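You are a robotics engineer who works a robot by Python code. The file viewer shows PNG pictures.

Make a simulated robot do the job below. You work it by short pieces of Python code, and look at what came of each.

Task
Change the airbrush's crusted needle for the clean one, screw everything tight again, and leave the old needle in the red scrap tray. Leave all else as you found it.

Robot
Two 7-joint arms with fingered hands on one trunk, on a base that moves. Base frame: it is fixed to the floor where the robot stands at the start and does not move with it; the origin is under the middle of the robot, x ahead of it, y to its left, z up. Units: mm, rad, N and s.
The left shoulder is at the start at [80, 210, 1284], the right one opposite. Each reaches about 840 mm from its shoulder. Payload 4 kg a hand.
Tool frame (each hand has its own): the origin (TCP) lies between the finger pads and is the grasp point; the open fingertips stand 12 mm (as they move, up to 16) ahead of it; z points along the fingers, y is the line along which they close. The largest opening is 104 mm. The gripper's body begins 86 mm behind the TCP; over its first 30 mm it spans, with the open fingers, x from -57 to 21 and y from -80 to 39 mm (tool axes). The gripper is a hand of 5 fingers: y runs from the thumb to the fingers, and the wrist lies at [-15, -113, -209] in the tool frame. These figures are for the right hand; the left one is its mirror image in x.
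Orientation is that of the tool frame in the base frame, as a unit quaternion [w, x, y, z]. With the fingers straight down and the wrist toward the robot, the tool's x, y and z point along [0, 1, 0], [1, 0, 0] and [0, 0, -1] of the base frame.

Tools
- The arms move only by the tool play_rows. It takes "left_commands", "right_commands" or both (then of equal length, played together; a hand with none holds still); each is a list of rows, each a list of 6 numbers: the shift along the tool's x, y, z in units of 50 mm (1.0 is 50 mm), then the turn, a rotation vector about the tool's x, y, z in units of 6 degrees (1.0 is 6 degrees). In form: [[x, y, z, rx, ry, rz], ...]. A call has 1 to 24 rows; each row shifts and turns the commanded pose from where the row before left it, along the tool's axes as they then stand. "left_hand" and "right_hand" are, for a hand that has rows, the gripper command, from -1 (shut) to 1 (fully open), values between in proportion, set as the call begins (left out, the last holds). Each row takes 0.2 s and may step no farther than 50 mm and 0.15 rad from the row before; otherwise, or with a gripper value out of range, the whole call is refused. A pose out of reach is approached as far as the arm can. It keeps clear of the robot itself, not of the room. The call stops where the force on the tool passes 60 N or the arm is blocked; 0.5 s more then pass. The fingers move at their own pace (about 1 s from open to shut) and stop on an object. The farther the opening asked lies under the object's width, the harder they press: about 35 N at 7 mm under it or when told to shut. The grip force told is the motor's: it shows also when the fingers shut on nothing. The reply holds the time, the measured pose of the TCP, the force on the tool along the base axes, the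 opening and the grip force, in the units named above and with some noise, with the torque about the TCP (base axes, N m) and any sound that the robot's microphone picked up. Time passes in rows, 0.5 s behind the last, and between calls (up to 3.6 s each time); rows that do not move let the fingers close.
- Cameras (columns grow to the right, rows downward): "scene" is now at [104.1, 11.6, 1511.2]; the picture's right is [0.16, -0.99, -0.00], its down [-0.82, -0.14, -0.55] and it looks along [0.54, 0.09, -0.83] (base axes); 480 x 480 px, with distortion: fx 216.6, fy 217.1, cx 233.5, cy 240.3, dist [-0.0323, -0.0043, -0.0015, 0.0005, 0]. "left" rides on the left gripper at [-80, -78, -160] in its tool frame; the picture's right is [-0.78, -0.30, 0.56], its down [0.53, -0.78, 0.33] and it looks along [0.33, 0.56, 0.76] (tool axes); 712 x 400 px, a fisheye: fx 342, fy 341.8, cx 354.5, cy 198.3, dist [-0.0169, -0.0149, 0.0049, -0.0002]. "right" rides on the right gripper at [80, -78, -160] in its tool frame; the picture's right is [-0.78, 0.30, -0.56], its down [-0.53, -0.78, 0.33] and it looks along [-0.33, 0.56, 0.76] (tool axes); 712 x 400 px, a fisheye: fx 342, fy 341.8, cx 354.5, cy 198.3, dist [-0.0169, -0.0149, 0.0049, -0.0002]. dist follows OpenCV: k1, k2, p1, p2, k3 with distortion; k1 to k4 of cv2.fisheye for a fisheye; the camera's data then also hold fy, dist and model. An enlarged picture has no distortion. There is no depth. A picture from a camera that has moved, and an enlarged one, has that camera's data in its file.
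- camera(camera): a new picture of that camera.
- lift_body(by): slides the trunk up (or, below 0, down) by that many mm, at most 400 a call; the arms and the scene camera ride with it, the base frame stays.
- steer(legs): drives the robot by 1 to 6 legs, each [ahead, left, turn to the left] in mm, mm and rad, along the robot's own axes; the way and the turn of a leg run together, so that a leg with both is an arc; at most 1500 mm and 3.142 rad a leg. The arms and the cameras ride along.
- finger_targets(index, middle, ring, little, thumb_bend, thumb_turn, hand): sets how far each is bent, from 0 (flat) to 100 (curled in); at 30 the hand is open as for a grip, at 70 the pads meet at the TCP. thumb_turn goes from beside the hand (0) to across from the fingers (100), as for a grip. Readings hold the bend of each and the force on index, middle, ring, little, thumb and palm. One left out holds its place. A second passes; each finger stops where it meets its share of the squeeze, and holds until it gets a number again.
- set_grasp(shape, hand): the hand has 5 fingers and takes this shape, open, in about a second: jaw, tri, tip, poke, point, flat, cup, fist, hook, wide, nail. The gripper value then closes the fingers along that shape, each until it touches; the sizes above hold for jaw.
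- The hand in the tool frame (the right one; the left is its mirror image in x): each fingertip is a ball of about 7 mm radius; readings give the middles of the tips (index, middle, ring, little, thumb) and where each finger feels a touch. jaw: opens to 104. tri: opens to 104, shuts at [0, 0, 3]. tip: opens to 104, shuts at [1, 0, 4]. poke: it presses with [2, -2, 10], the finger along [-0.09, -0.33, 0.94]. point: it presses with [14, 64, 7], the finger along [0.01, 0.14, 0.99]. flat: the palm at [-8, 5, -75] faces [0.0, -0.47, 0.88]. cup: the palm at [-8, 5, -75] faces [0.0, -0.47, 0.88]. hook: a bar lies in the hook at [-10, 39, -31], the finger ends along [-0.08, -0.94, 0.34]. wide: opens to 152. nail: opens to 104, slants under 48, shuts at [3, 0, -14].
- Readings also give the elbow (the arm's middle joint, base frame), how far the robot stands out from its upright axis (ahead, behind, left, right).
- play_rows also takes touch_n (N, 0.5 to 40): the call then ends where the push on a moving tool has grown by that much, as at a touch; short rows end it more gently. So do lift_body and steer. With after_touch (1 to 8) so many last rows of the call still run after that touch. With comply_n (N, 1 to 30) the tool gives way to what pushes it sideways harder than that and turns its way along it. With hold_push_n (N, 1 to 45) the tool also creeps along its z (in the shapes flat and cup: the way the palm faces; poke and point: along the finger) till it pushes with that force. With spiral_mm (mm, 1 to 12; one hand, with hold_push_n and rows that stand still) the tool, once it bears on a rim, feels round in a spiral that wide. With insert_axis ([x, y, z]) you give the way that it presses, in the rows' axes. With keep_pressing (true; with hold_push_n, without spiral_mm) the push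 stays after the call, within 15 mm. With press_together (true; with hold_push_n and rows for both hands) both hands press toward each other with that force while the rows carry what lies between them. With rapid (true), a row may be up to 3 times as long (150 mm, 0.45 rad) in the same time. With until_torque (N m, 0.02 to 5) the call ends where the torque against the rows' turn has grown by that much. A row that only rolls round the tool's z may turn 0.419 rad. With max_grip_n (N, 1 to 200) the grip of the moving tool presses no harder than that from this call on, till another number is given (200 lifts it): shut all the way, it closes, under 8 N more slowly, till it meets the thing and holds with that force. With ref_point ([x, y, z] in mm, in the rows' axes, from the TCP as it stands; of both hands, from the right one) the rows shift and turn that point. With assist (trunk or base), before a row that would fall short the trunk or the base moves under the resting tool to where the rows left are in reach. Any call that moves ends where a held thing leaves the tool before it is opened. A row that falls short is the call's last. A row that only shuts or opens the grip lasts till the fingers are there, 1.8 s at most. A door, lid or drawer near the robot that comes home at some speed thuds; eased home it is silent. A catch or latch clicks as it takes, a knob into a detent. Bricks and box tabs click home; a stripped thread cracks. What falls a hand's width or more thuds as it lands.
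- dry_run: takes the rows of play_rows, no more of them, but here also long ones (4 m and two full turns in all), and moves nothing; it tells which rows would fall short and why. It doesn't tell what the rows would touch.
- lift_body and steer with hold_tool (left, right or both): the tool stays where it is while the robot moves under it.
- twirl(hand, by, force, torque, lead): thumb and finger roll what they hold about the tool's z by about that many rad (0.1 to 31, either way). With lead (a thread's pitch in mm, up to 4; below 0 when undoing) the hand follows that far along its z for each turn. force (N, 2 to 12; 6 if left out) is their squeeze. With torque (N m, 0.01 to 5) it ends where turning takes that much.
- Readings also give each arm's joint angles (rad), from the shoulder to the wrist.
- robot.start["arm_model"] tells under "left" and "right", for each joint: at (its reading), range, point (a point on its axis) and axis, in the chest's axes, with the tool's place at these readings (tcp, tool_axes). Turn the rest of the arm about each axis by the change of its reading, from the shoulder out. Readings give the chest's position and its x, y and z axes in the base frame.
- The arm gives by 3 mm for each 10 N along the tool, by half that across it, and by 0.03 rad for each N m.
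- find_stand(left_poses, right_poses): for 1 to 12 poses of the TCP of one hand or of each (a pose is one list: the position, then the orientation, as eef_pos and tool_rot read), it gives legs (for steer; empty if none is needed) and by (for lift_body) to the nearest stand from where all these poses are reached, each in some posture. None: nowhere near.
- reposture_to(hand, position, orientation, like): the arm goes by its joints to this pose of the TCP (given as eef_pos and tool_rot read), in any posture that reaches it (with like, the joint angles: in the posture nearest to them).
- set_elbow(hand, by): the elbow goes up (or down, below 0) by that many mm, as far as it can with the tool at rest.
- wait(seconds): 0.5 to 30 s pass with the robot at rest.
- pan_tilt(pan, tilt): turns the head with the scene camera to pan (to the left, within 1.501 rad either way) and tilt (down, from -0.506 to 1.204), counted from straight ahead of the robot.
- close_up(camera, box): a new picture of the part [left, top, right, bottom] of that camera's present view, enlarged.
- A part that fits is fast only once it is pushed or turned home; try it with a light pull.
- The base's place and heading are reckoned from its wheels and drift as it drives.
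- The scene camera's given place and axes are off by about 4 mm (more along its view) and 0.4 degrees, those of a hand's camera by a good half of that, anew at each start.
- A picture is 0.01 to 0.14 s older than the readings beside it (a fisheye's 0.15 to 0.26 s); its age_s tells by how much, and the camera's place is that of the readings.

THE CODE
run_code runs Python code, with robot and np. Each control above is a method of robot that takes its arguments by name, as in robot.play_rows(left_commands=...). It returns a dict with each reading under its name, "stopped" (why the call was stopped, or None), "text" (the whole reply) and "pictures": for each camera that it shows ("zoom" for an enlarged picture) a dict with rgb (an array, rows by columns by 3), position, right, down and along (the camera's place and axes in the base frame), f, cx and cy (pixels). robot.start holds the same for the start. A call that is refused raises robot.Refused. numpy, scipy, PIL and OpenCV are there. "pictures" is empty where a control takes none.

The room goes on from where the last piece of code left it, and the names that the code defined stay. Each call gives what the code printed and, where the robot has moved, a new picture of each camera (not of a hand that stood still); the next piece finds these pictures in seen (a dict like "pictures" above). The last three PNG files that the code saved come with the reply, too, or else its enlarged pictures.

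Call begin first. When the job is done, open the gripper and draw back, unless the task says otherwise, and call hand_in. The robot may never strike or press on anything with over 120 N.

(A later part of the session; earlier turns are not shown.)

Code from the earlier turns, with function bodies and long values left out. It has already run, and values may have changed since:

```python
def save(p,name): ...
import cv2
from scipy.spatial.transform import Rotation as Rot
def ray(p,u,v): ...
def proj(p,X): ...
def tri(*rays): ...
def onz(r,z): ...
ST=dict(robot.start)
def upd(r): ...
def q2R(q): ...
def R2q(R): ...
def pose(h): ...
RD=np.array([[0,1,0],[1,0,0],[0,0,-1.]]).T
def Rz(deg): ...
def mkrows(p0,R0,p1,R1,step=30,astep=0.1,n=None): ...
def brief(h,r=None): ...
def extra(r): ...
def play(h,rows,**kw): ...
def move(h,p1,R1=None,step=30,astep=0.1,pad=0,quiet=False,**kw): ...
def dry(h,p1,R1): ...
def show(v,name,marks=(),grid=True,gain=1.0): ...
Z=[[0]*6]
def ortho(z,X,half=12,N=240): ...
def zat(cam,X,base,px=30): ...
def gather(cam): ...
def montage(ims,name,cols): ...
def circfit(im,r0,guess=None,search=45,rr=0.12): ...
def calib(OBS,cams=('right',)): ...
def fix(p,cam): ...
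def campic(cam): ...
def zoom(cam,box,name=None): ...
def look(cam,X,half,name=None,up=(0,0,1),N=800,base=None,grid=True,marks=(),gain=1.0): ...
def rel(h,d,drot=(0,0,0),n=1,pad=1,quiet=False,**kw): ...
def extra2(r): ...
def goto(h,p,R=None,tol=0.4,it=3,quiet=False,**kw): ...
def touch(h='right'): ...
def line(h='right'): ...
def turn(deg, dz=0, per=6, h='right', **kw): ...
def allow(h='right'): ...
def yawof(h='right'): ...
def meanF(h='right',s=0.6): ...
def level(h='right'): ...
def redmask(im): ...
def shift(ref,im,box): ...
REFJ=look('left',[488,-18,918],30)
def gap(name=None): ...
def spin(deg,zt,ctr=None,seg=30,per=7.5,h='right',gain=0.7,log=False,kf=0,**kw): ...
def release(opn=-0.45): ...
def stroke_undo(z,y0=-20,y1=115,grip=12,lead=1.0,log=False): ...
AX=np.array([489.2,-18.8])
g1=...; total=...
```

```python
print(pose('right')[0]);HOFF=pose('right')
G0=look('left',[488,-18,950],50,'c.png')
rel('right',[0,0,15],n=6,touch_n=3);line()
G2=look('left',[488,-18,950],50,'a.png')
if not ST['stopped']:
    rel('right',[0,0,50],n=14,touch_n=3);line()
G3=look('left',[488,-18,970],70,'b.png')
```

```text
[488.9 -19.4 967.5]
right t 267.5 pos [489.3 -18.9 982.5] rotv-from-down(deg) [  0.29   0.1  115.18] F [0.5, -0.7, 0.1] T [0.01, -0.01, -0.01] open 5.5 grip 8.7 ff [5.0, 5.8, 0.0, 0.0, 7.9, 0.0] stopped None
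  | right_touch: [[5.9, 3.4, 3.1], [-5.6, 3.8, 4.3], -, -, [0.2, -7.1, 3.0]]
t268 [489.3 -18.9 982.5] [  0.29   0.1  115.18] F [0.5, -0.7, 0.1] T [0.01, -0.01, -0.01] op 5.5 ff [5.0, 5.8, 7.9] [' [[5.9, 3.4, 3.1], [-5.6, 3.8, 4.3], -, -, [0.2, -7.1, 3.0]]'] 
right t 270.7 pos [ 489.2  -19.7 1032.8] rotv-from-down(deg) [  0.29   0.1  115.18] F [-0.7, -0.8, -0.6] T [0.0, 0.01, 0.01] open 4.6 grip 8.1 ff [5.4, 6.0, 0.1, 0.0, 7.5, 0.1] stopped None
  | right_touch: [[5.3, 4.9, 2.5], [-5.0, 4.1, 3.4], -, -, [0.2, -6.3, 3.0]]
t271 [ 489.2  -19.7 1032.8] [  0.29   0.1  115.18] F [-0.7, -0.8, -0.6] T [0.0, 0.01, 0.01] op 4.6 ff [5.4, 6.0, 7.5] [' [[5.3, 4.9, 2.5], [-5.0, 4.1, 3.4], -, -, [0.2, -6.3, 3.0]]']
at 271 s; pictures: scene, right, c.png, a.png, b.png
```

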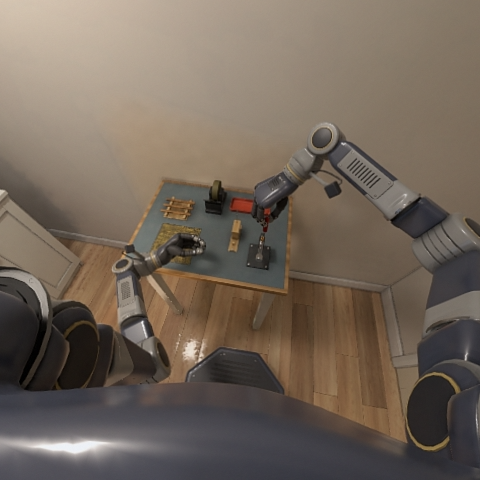

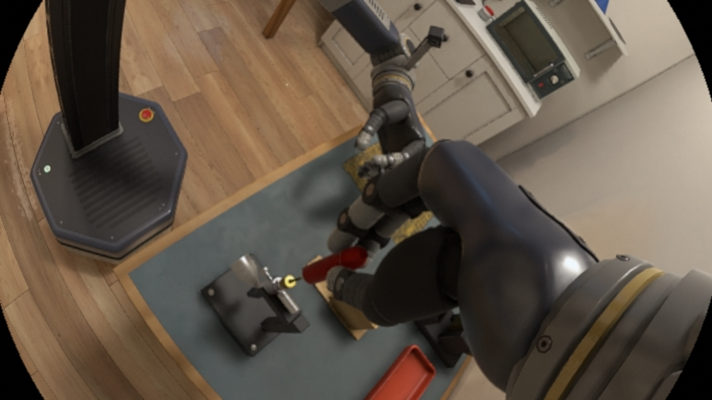

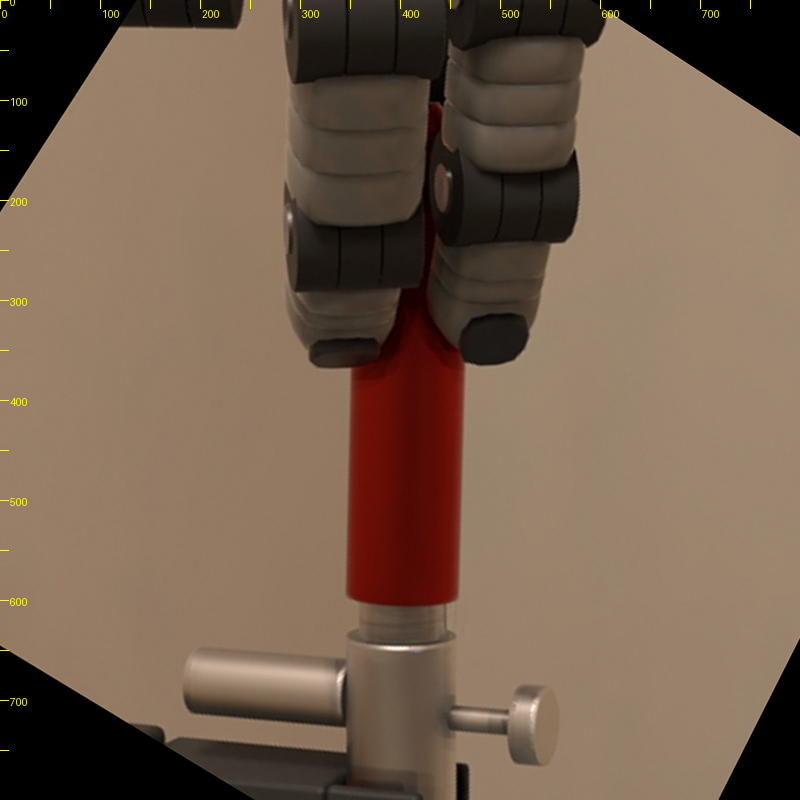

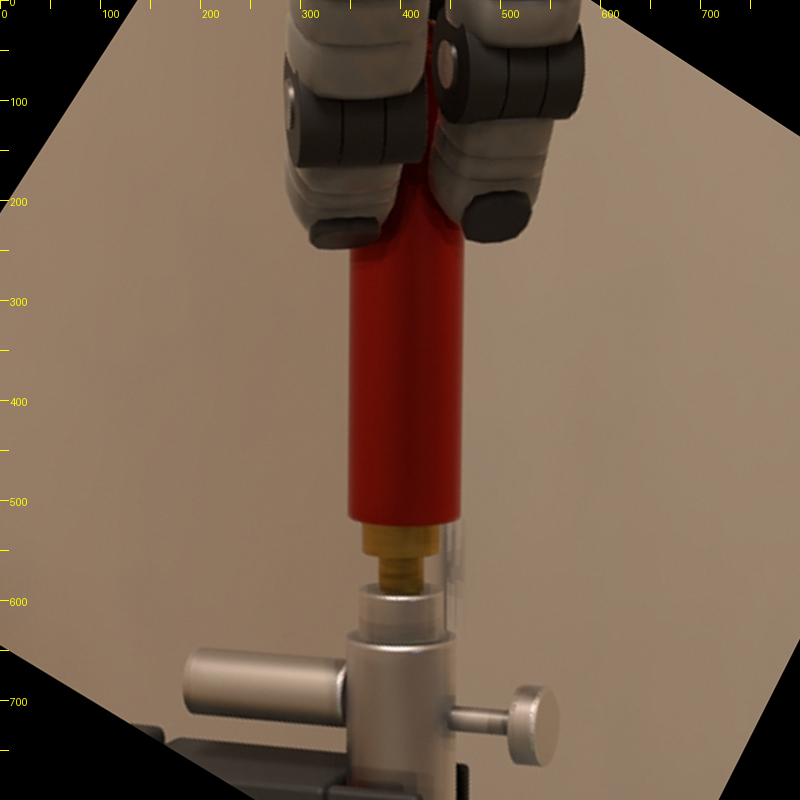

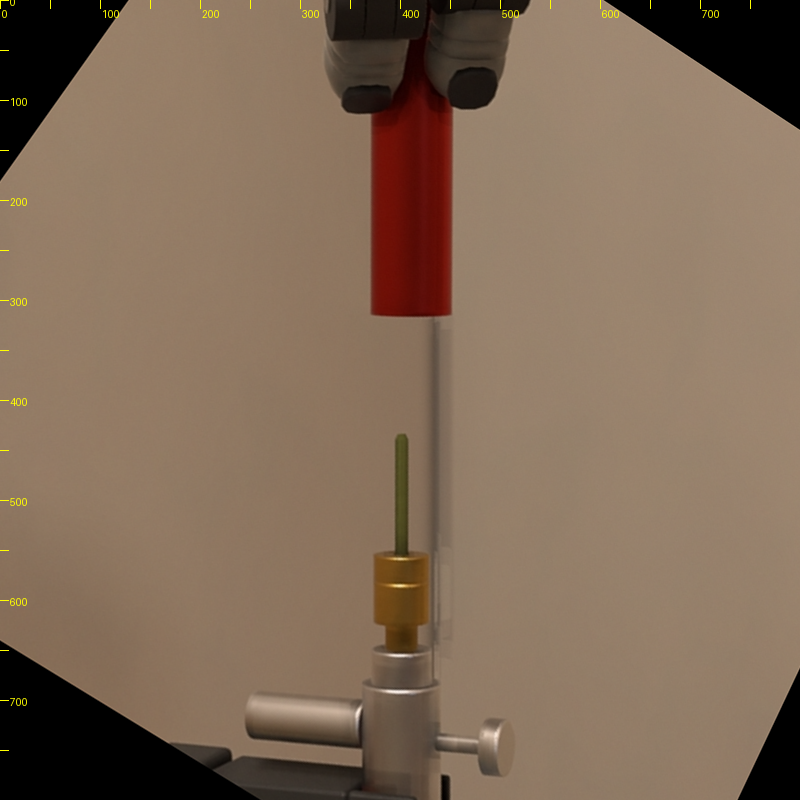

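```python
ims=[]
for i in range(3):
    upd(robot.wait(seconds=1.5));line()
    v=look('left',[488,-18,1010],40,N=400);ims.append(v['rgb'])
    v=look('right',[489,-19,1010],30,N=400);ims.append(v['rgb'])
montage(ims[0::2]+ims[1::2],'a.png',3)
N0=look('left',[488,-18,940],30,'b.png')
N1=look('right',[489,-19,940],25,'c.png')
```

```text
t272 [ 489.3  -19.7 1032.7] [  0.29   0.1  115.18] F [-0.2, 0.3, 0.0] T [0.02, -0.03, 0.04] op 4.6 ff [5.4, 5.9, 7.5] [' [[5.0, 5.4, 3.7], [-6.0, 4.4, 3.6], -, -, [0.0, -6.3, 2.6]]'] 
t274 [ 489.3  -19.7 1032.7] [  0.29   0.1  115.18] F [0.5, -0.1, -1.1] T [0.0, 0.01, -0.01] op 4.6 ff [5.4, 6.1, 7.5] [' [[5.2, 4.9, 3.0], [-5.1, 3.3, 3.9], -, -, [-0.2, -6.2, 2.5]]'] 
t275 [ 489.3  -19.7 1032.7] [  0.29   0.1  115.18] F [0.3, -0.4, -0.4] T [0.02, 0.04, -0.01] op 4.6 ff [5.5, 6.0, 7.4] [' [[5.4, 4.7, 3.1], [-4.9, 4.0, 4.0], -, -, [0.3, -6.1, 3.4]]']
at 275 s; pictures: scene, a.png, b.png, c.png
```

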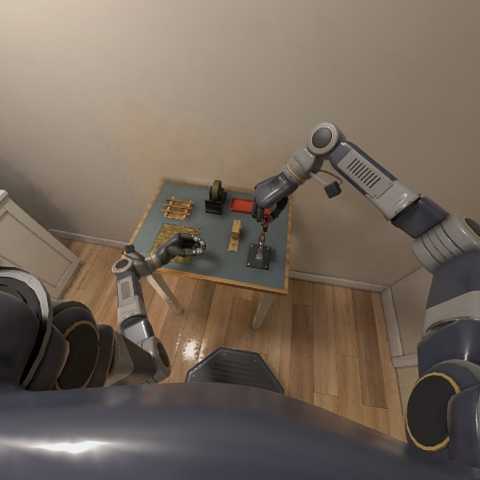

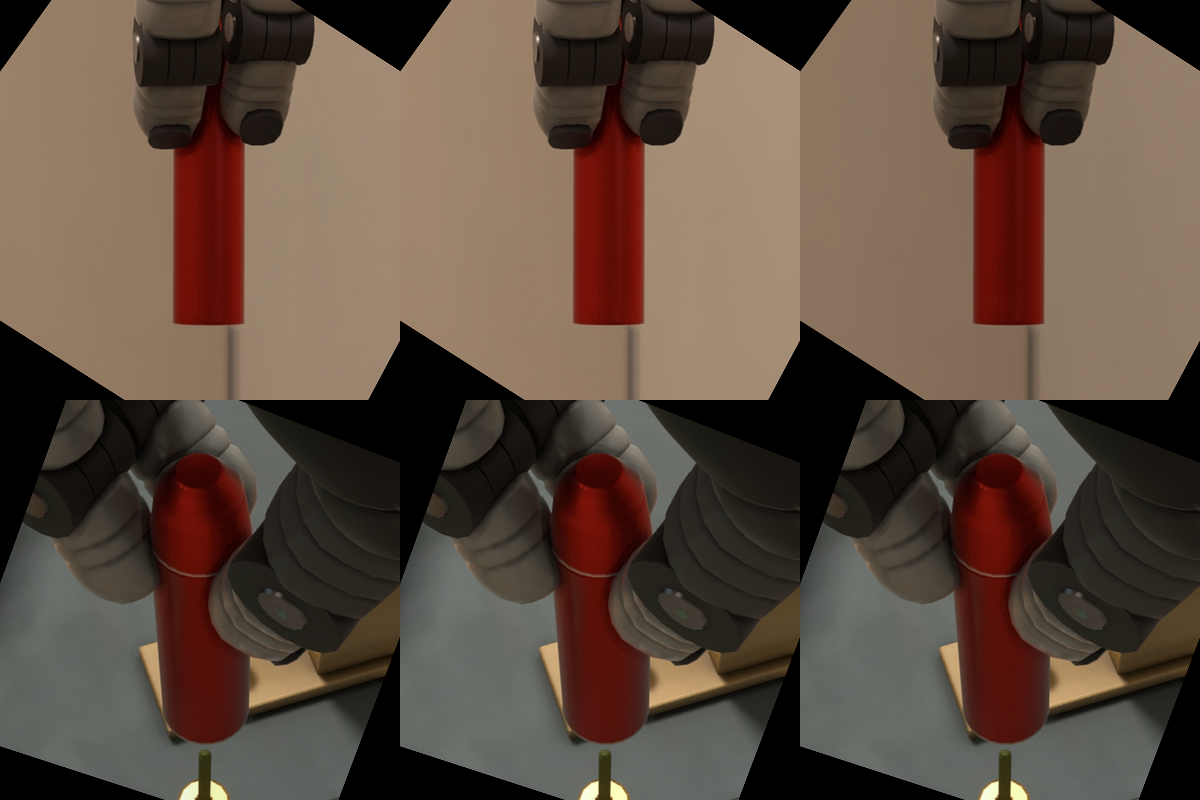

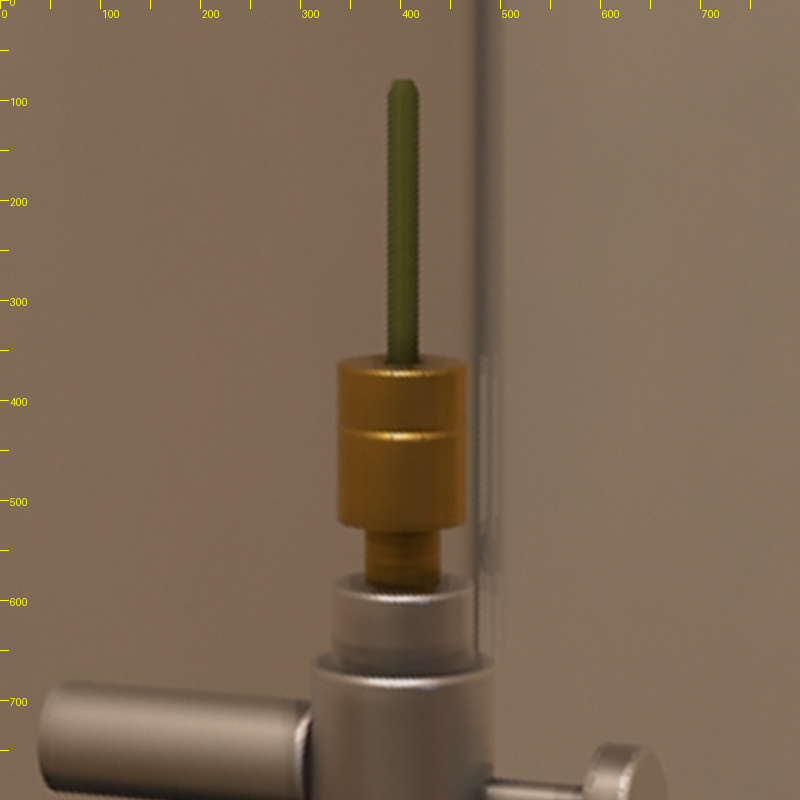

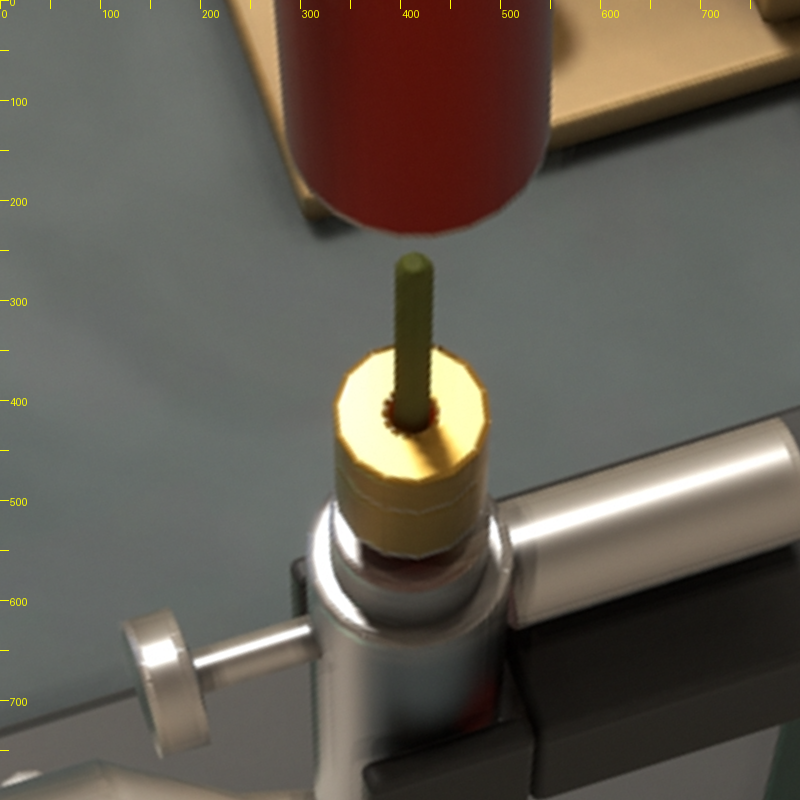

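```python
print('nut top',tri(ray(N0,402,362),ray(N1,411,412)),'needle top',tri(ray(N0,402,80),ray(N1,414,263)))
play('left',Z*4,left_hand=1)
RH=pose('right')[1]
move('right',[534,79,1040],RH,step=15,pad=1)
goto('right',[534,79,930],RH,step=12,it=1,touch_n=4)
upd(robot.wait(seconds=0.5))
PEG=np.array([534,79,822.])
K1=look('left',PEG+[0,0,30],60,'a.png')
K2=look('right',PEG+[0,0,30],45,'b.png')
K3=look('scene',PEG+[0,0,30],80,'c.png')
```

```text
nut top (array([488.96, -21.06, 942.43]), [0.02, 0.02]) needle top (array([489.02, -21.4 , 963.72]), [0.05, 0.05])
right t 283.4 pos [ 533.8   82.  1039. ] rotv-from-down(deg) [  0.29   0.1  115.18] F [0.5, -0.3, -0.5] T [0.02, 0.04, 0.02] open 5.7 grip 8.3 ff [4.6, 5.3, 0.0, 0.0, 7.6, 0.0] stopped None
  | right_touch: [[5.9, 4.4, 2.7], [-4.9, 4.1, 3.5], -, -, [-0.3, -6.3, 2.6]]
  | right joints allow a turn about the tool's z of: [3.491, -0.349]
right t 289.3 pos [534.6  78.7 930.9] rotv-from-down(deg) [  0.29   0.1  115.18] F [-0.3, 0.3, 0.1] T [-0.01, 0.03, 0.0] open 5.4 grip 7.9 ff [5.3, 5.6, 0.0, 0.1, 7.8, 0.0] stopped None
at 290 s; pictures: scene, right, left, a.png, b.png, c.png
```

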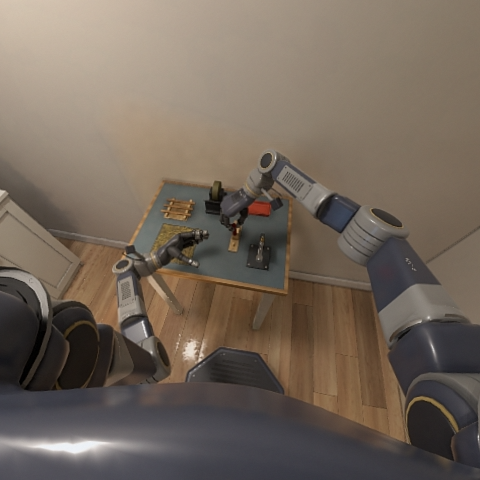

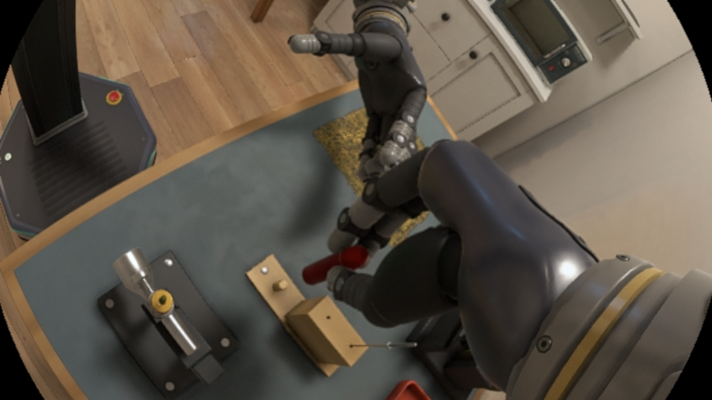

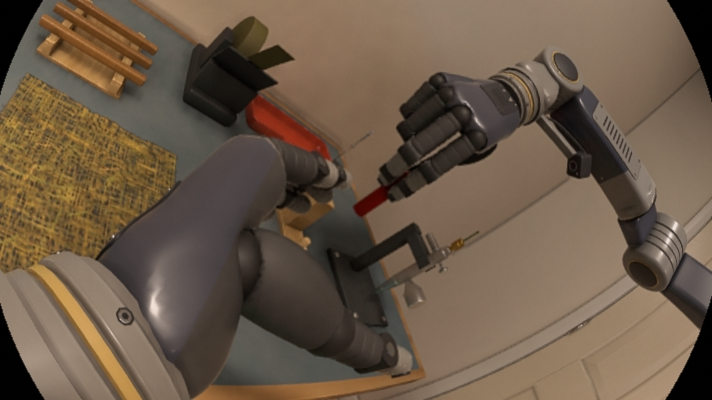

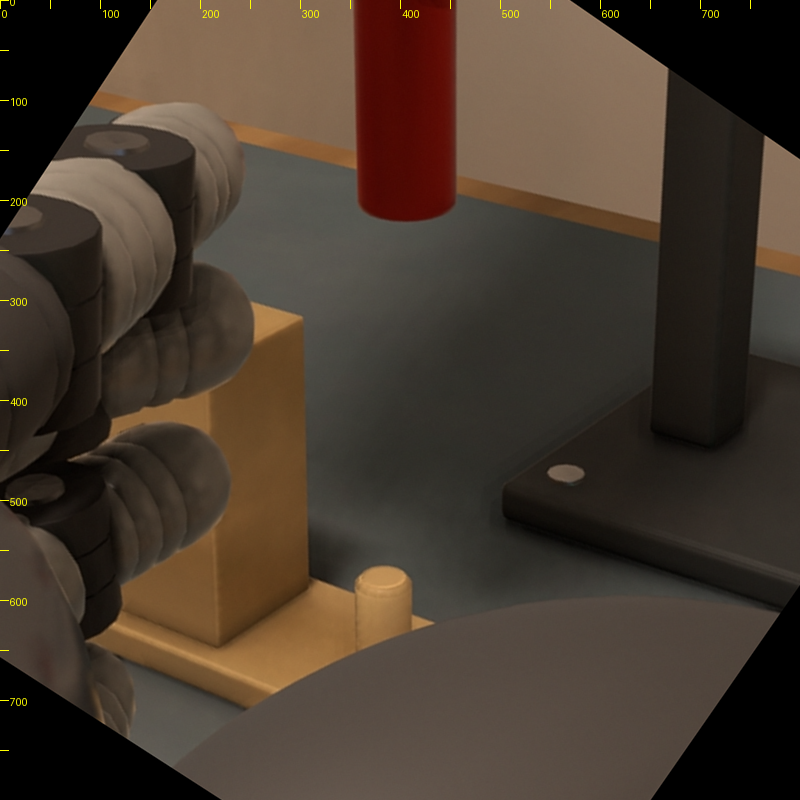

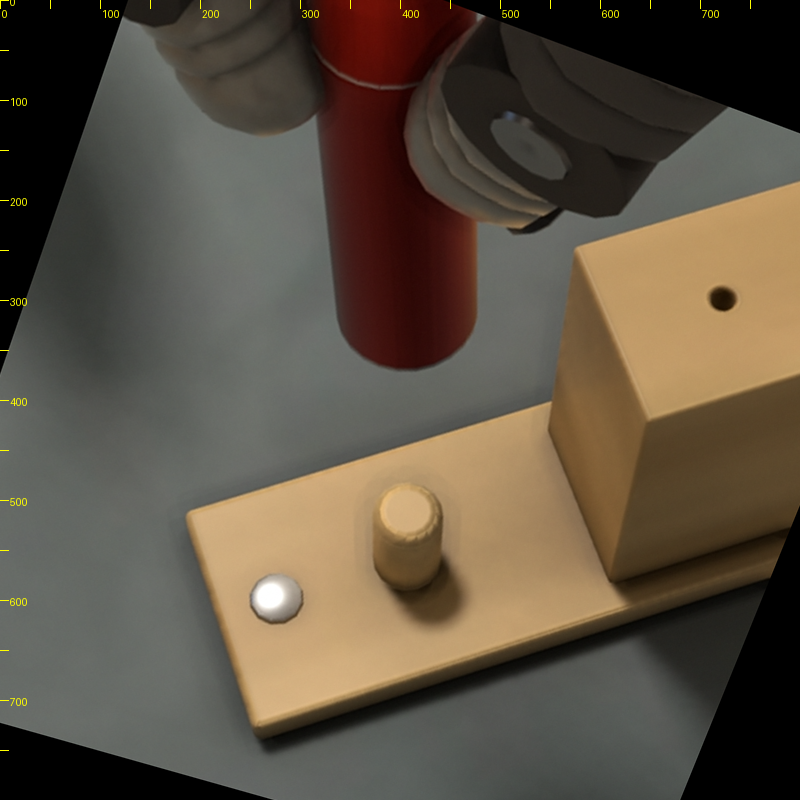

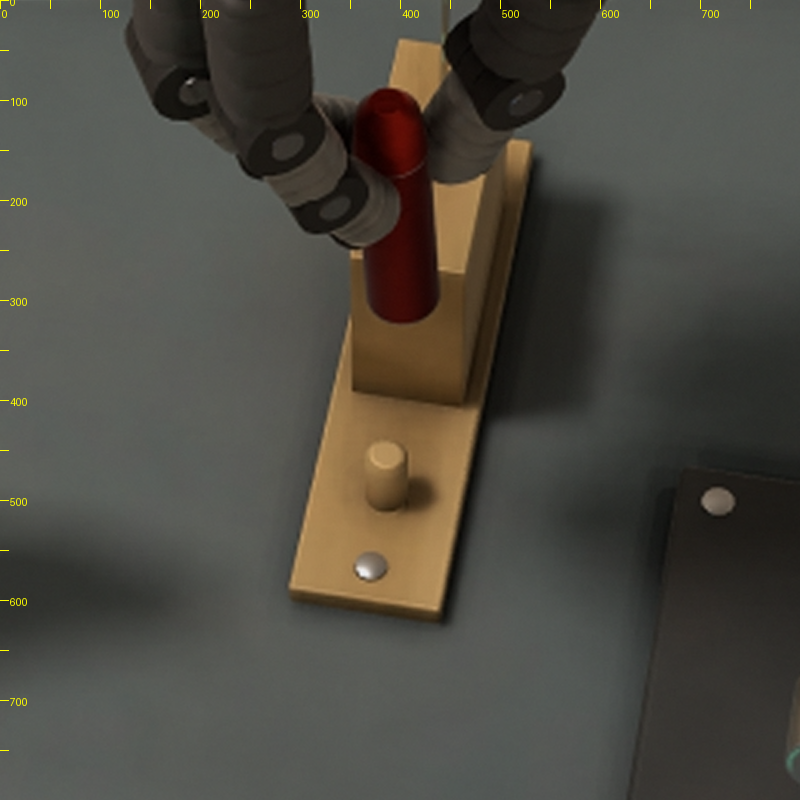

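```python
def linedir(*vs):
    ns=[]
    for v,a,b in vs:
        n=np.cross(ray(v,*a)[1],ray(v,*b)[1]);ns.append(n/np.linalg.norm(n))
    d=np.linalg.svd(np.array(ns))[2][-1];return d*np.sign(d[2])
def rededges(v,rows):
    m=redmask(v['rgb']);out=[]
    for r_ in rows:
        i=np.where(m[r_])[0];out.append(((i[0]+i[-1]+1)/2,r_,i[-1]-i[0]+1))
    return out
K4=look('right',pose('right')[0]+[0,0,-12],25,'a.png')
pg=tri(ray(K1,383,577),ray(K2,406,510));hb=tri(ray(K1,406.5,205),ray(K2,407,308))
print(pg,hb)
print(tri(ray(K3,385,454),ray(K2,406,510)),tri(ray(K3,402,292),ray(K2,407,308)))
print(rededges(K1,[20,100,190]),rededges(K2,[240,300]))
print(linedir((K1,(405.5,10),(406.5,205)),(K3,(387,104),(402,292))))
```

```text
(array([535.72,  79.37, 820.69]), [1.09, 1.09]) (array([534.14,  75.45, 881.53]), [1.01, 1.01])
(array([535.87,  80.19, 824.59]), [3.16, 3.16]) (array([534.89,  76.67, 884.18]), [3.4, 3.4])
[(np.float64(404.5), 20, np.int64(99)), (np.float64(405.5), 100, np.int64(97)), (np.float64(406.0), 190, np.int64(96))] [(np.float64(406.5), 240, np.int64(121)), (np.float64(410.0), 300, np.int64(114))]
[-0.02  0.04  1.  ]
at 290 s; pictures: a.png
```

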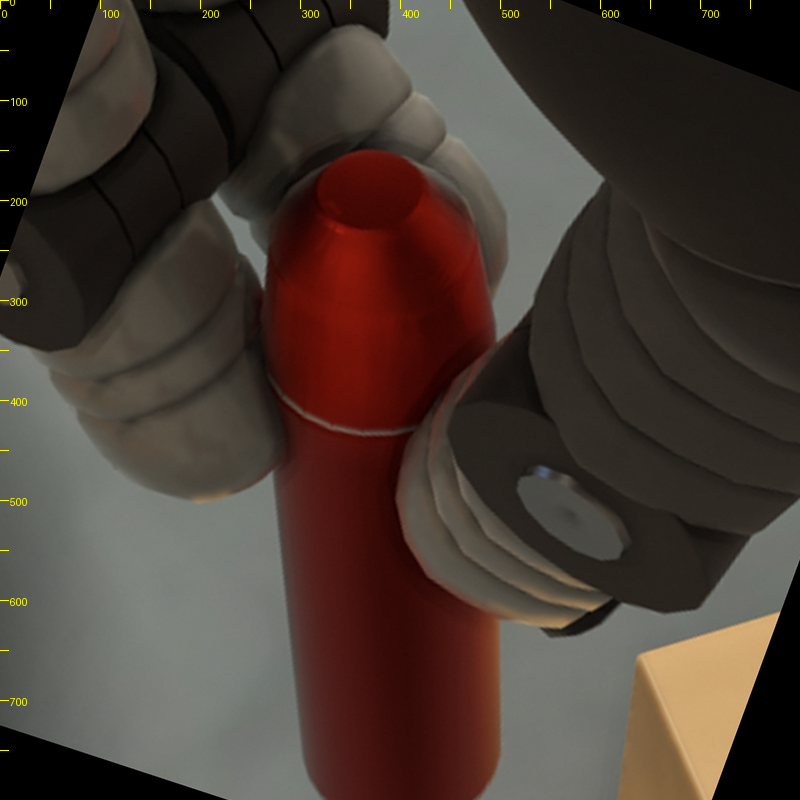

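```python
np.set_printoptions(precision=3)
d=linedir((K1,(404.5,20),(406,190)),(K3,(387,104),(402,292)),(K4,(372,190),(402,750)));print(d)
np.set_printoptions(precision=2)
def upright(d):
    ax=np.cross(d,[0,0,1.]);s=np.linalg.norm(ax)
    return Rot.from_rotvec(ax/s*np.arcsin(s)).as_matrix() if s>1e-9 else np.eye(3)
p,R=pose('right');U=upright(d)
tgt=pg[0]+[0,0,12]+U@(p-hb[0])
print(tgt)
move('right',tgt+[0,0,20],U@R,step=10,pad=1)
goto('right',tgt,None,step=6,it=2,touch_n=3)
upd(robot.wait(seconds=0.5))
K1=look('left',pg[0]+[0,0,15],35,'a.png')
K2=look('right',pg[0]+[0,0,15],28,'b.png')
K3=look('scene',pg[0]+[0,0,30],60,'c.png')
```

```text
[-0.015  0.042  0.999]
[536.94  80.54 882.04]
right t 291.5 pos [536.6  78.8 901.6] rotv-from-down(deg) [  2.32  -1.54 115.28] F [0.3, -0.9, 0.2] T [-0.01, -0.02, -0.01] open 5.4 grip 8.0 ff [5.5, 6.4, 0.0, 0.0, 8.0, 0.0] stopped None
  | right_touch: [[4.8, 5.1, 2.8], [-5.1, 4.1, 3.6], -, -, [-0.3, -6.4, 3.2]]
  | right joints allow a turn about the tool's z of: [3.316, -0.175]
right t 294.5 pos [536.8  80.3 882.4] rotv-from-down(deg) [  2.32  -1.54 115.28] F [-0.4, -0.1, -0.3] T [0.02, 0.05, -0.03] open 4.6 grip 8.3 ff [4.6, 5.4, 0.0, 0.0, 7.6, 0.0] stopped None
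at 295 s; pictures: scene, right, a.png, b.png, c.png
```

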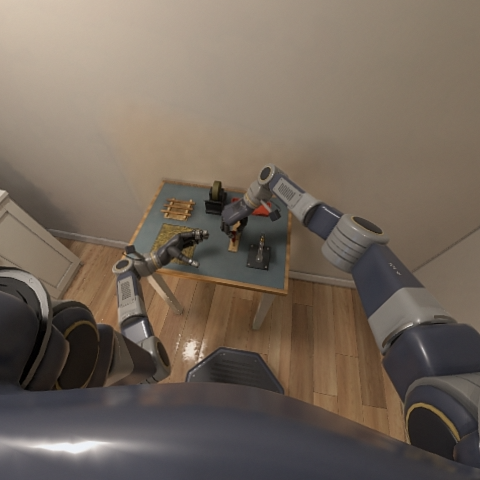

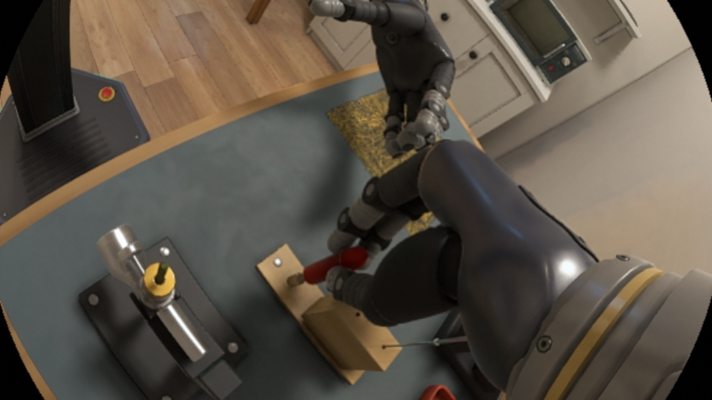

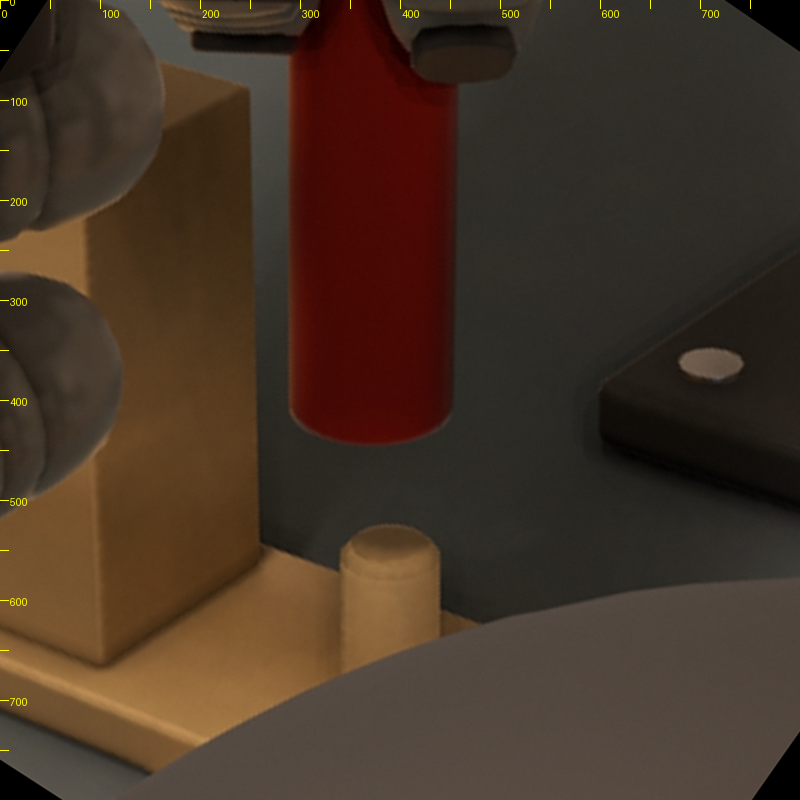

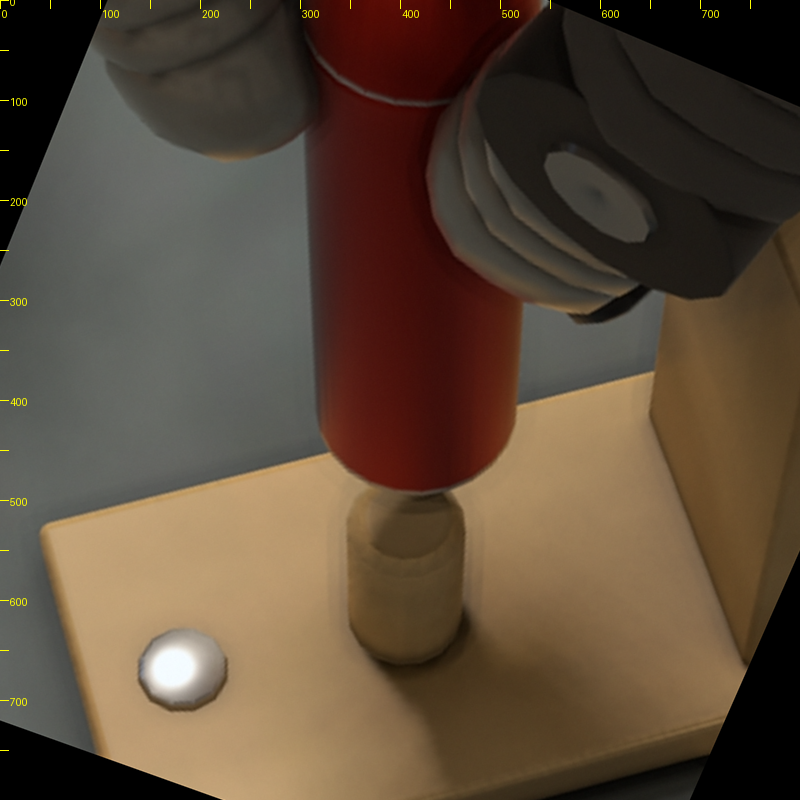

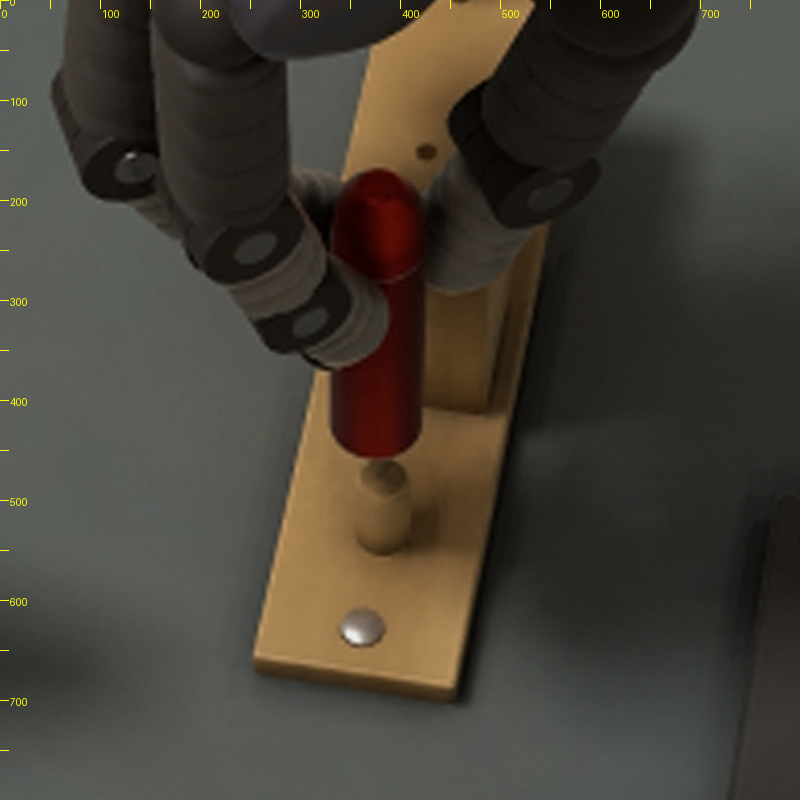

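```python
def lat(*obs):
    A=np.array([v['right'][:2] for v,du in obs]);b=np.array([du*v['mmpp'] for v,du in obs])
    x=np.linalg.lstsq(A,b,rcond=None)[0];print('lat',x,'res',A@x-b);return x
x=lat((K1,18.5),(K2,-11),(K3,6.5))
p=pose('right')[0]
goto('right',p+[x[0],x[1],-8],None,step=4,it=2,touch_n=3)
upd(robot.wait(seconds=0.5))
K1=look('left',pg[0]+[0,0,15],35,'a.png')
K2=look('right',pg[0]+[0,0,15],28,'b.png')
```

```text
lat [-1.18 -1.16] res [ 0.01  0.01 -0.01]
right t 297.9 pos [535.5  78.4 875.1] rotv-from-down(deg) [  2.31  -1.54 115.16] F [1.3, 0.2, 0.0] T [0.01, -0.04, -0.01] open 6.3 grip 8.5 ff [4.8, 5.4, 0.0, 0.1, 7.6, 0.0] stopped None
at 298 s; pictures: scene, right, a.png, b.png
```

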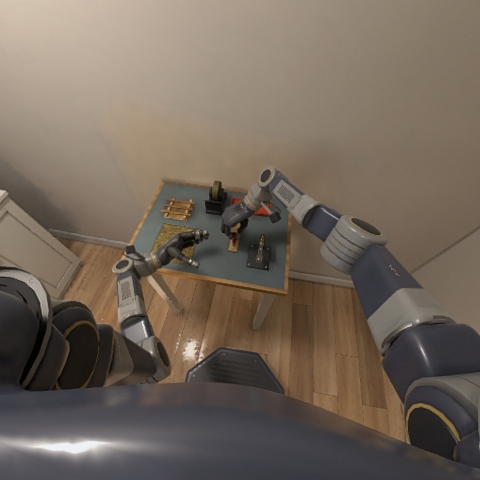

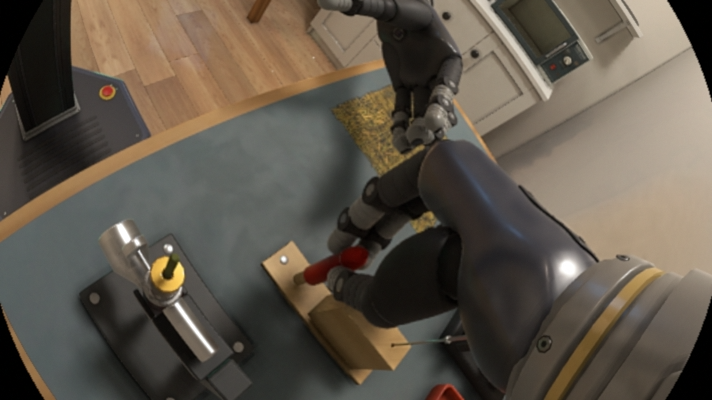

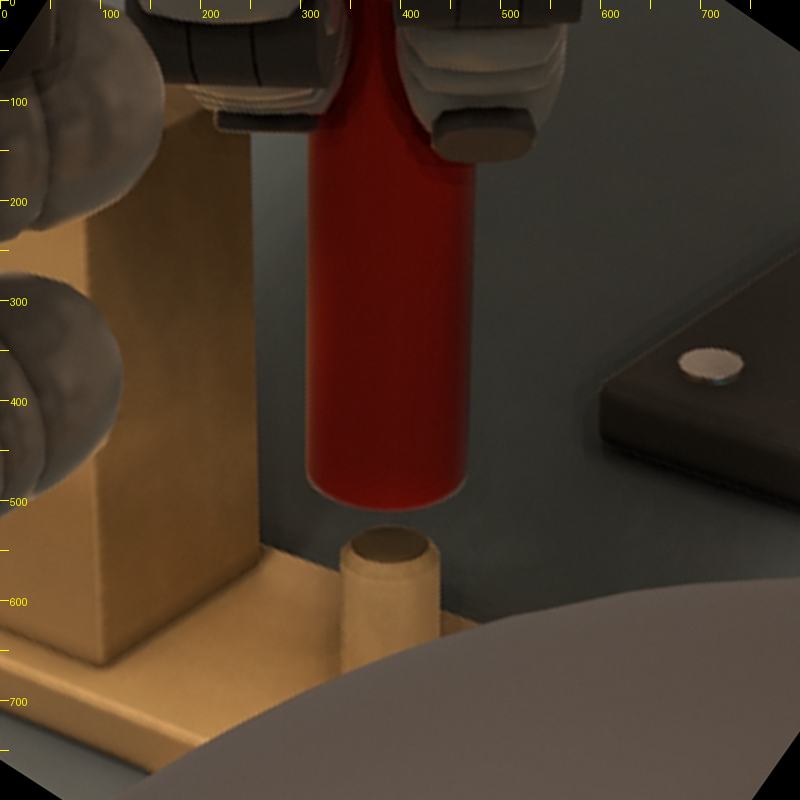

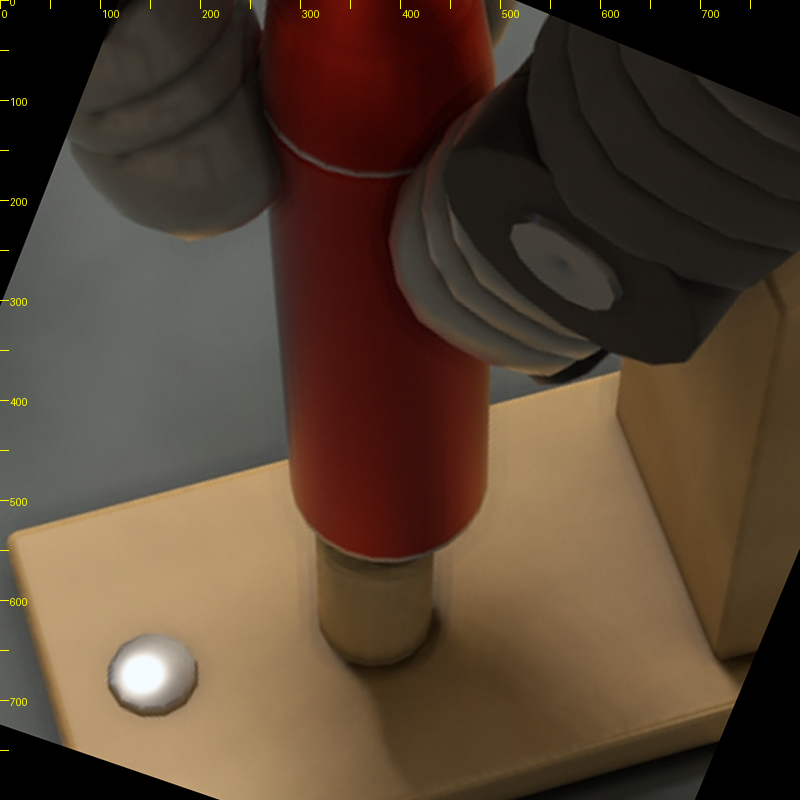

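```python
x=lat((K1,4),(K2,-15))
rel('right',[x[0],x[1],-3],n=2,touch_n=3);
rel('right',[0,0,-19],n=13,touch_n=2.5);line()
print(meanF())
K1=look('left',pg[0]+[0,0,15],35,'a.png')
K2=look('right',pg[0]+[0,0,15],28,'b.png')
```

```text
lat [-0.88  0.67] res [ 0. -0.]
right t 299.3 pos [535.7  80.4 872.2] rotv-from-down(deg) [  2.32  -1.54 115.28] F [0.4, -0.7, -0.1] T [-0.01, -0.01, -0.01] open 4.8 grip 8.4 ff [4.5, 5.8, 0.1, 0.0, 7.3, 0.0] stopped None
  | right_touch: [[5.5, 4.0, 3.1], [-5.5, 4.1, 4.3], -, -, [-1.6, -7.2, 3.3]]
right t 302.4 pos [535.2  78.9 852.9] rotv-from-down(deg) [  2.32  -1.54 115.28] F [0.3, -0.3, -0.2] T [0.01, 0.03, -0.01] open 5.2 grip 8.3 ff [5.3, 5.6, 0.1, 0.1, 7.3, 0.1] stopped None
  | right_touch: [[4.6, 4.3, 2.7], [-6.2, 3.5, 4.7], -, -, [-1.1, -7.1, 3.6]]
t302 [535.2  78.9 852.9] [  2.32  -1.54 115.28] F [0.3, -0.3, -0.2] T [0.01, 0.03, -0.01] op 5.2 ff [5.3, 5.6, 7.3] [' [[4.6, 4.3, 2.7], [-6.2, 3.5, 4.7], -, -, [-1.1, -7.1, 3.6]]'] 
[-0.09 -0.17  0.3 ]
at 303 s; pictures: scene, right, a.png, b.png
```

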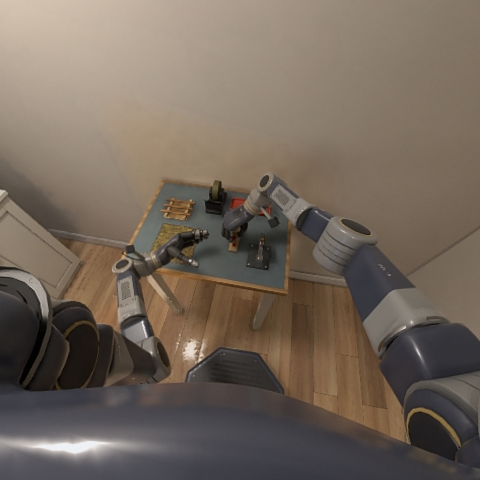

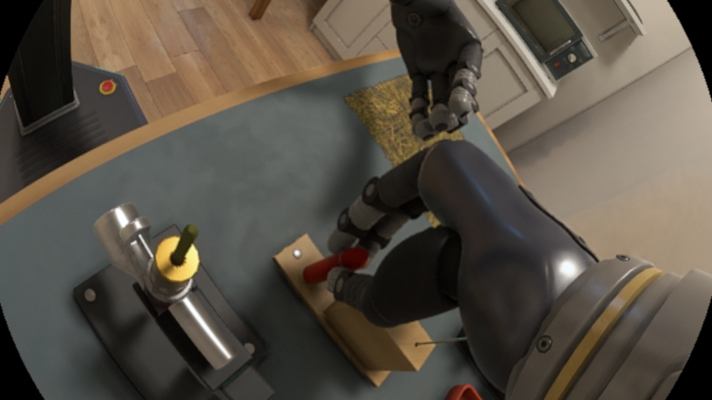

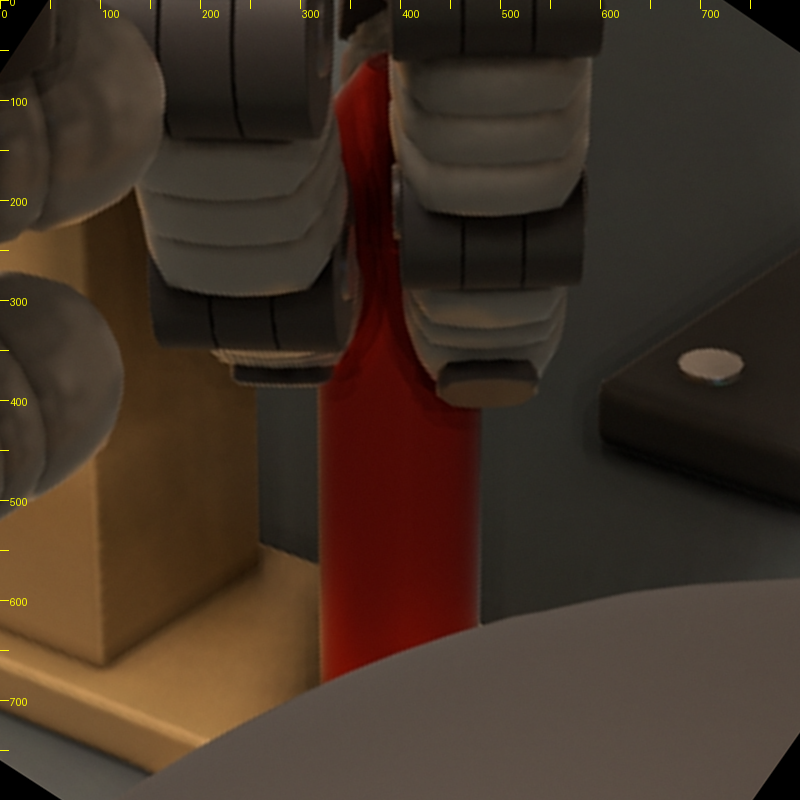

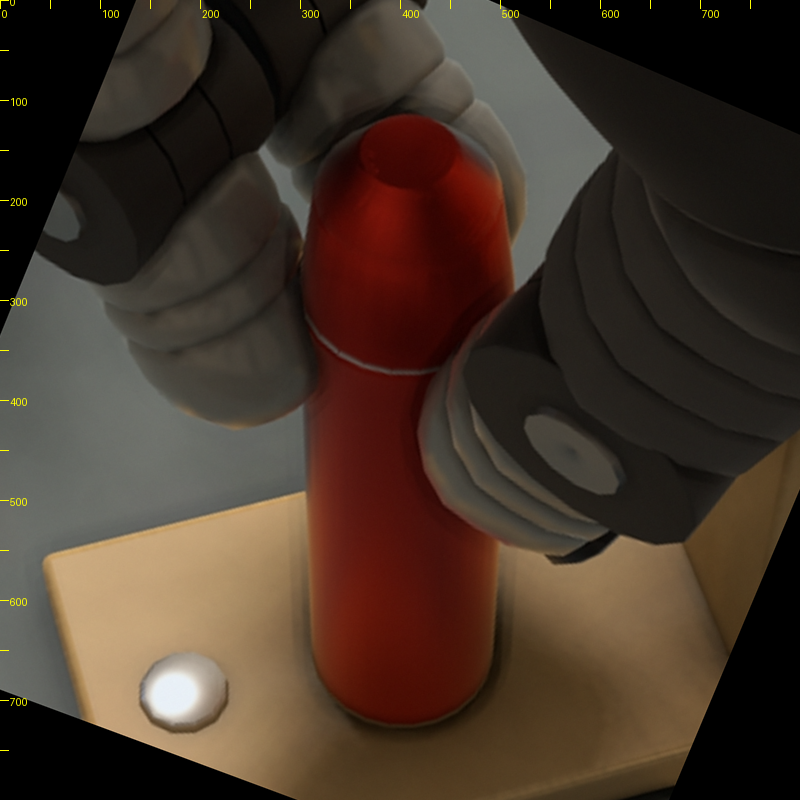

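```python
rel('right',[0,0,-2.5],n=4,touch_n=1.5);line()
P_PEG=pose('right');print(P_PEG[0],meanF())
play('right',Z*4,right_hand=-0.55);line()
rel('right',[0,0,35],n=7,touch_n=3)
rel('right',[-10,0,110],n=8)
upd(robot.wait(seconds=0.5))
K1=look('left',[603,79,905],55,'a.png')
K2=look('right',[603,79,905],40,'b.png')
K3=look('right',[535,79,840],50,'c.png')
```

```text
right t 304.3 pos [536.3  79.6 853.2] rotv-from-down(deg) [  2.32  -1.54 115.28] F [0.4, 0.3, 0.8] T [-0.01, 0.02, -0.05] open 4.7 grip 8.9 ff [5.7, 6.6, 0.1, 0.0, 9.3, 0.0] stopped stopped in row 4 (right hand): the force on the tool changed by as much as was asked; the commanded pose now lies on the row's line, as far along as the tool got
  | right_touch: [[6.1, 4.0, 2.6], [-4.9, 3.3, 4.5], -, -, [-0.3, -7.2, 2.6]]
  | stopped in row 4 (right hand): the force on the tool changed by as much as was asked; the commanded pose now lies on the row's line, as far along as the tool got
t304 [536.3  79.6 853.2] [  2.32  -1.54 115.28] F [0.4, 0.3, 0.8] T [-0.01, 0.02, -0.05] op 4.7 ff [5.7, 6.6, 9.3] [' [[6.1, 4.0, 2.6], [-4.9, 3.3, 4.5], -, -, [-0.3, -7.2, 2.6]]'] stopped in row 4 (right hand): the force on the tool changed by as much as was asked; the commanded pose now lies on the row's line, as far along as the tool got
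[536.3  79.6 853.2] [0.21 0.07 0.85]
t307 [536.2  79.5 852.8] [  2.32  -1.54 115.28] F [0.0, 0.0, 0.2] T [0.02, -0.01, 0.01] op 23.5 ff [0.1, 0.1, 0.0] [] 
right t 308.8 pos [534.2  79.3 886.6] rotv-from-down(deg) [  2.32  -1.54 115.28] F [-1.5, 0.2, -0.6] T [0.0, 0.02, 0.02] open 23.5 grip 0.0 ff [0.0, 0.1, 0.1, 0.0, 0.0, 0.0] stopped None
right t 311.0 pos [526.7  78.6 997.9] rotv-from-down(deg) [  2.32  -1.54 115.28] F [0.8, 0.7, -0.1] T [-0.01, 0.02, -0.01] open 23.5 grip 0.0 ff [0.0, 0.1, 0.0, 0.0, 0.0, 0.0] stopped None
at 311 s; pictures: scene, right, a.png, b.png, c.png
```

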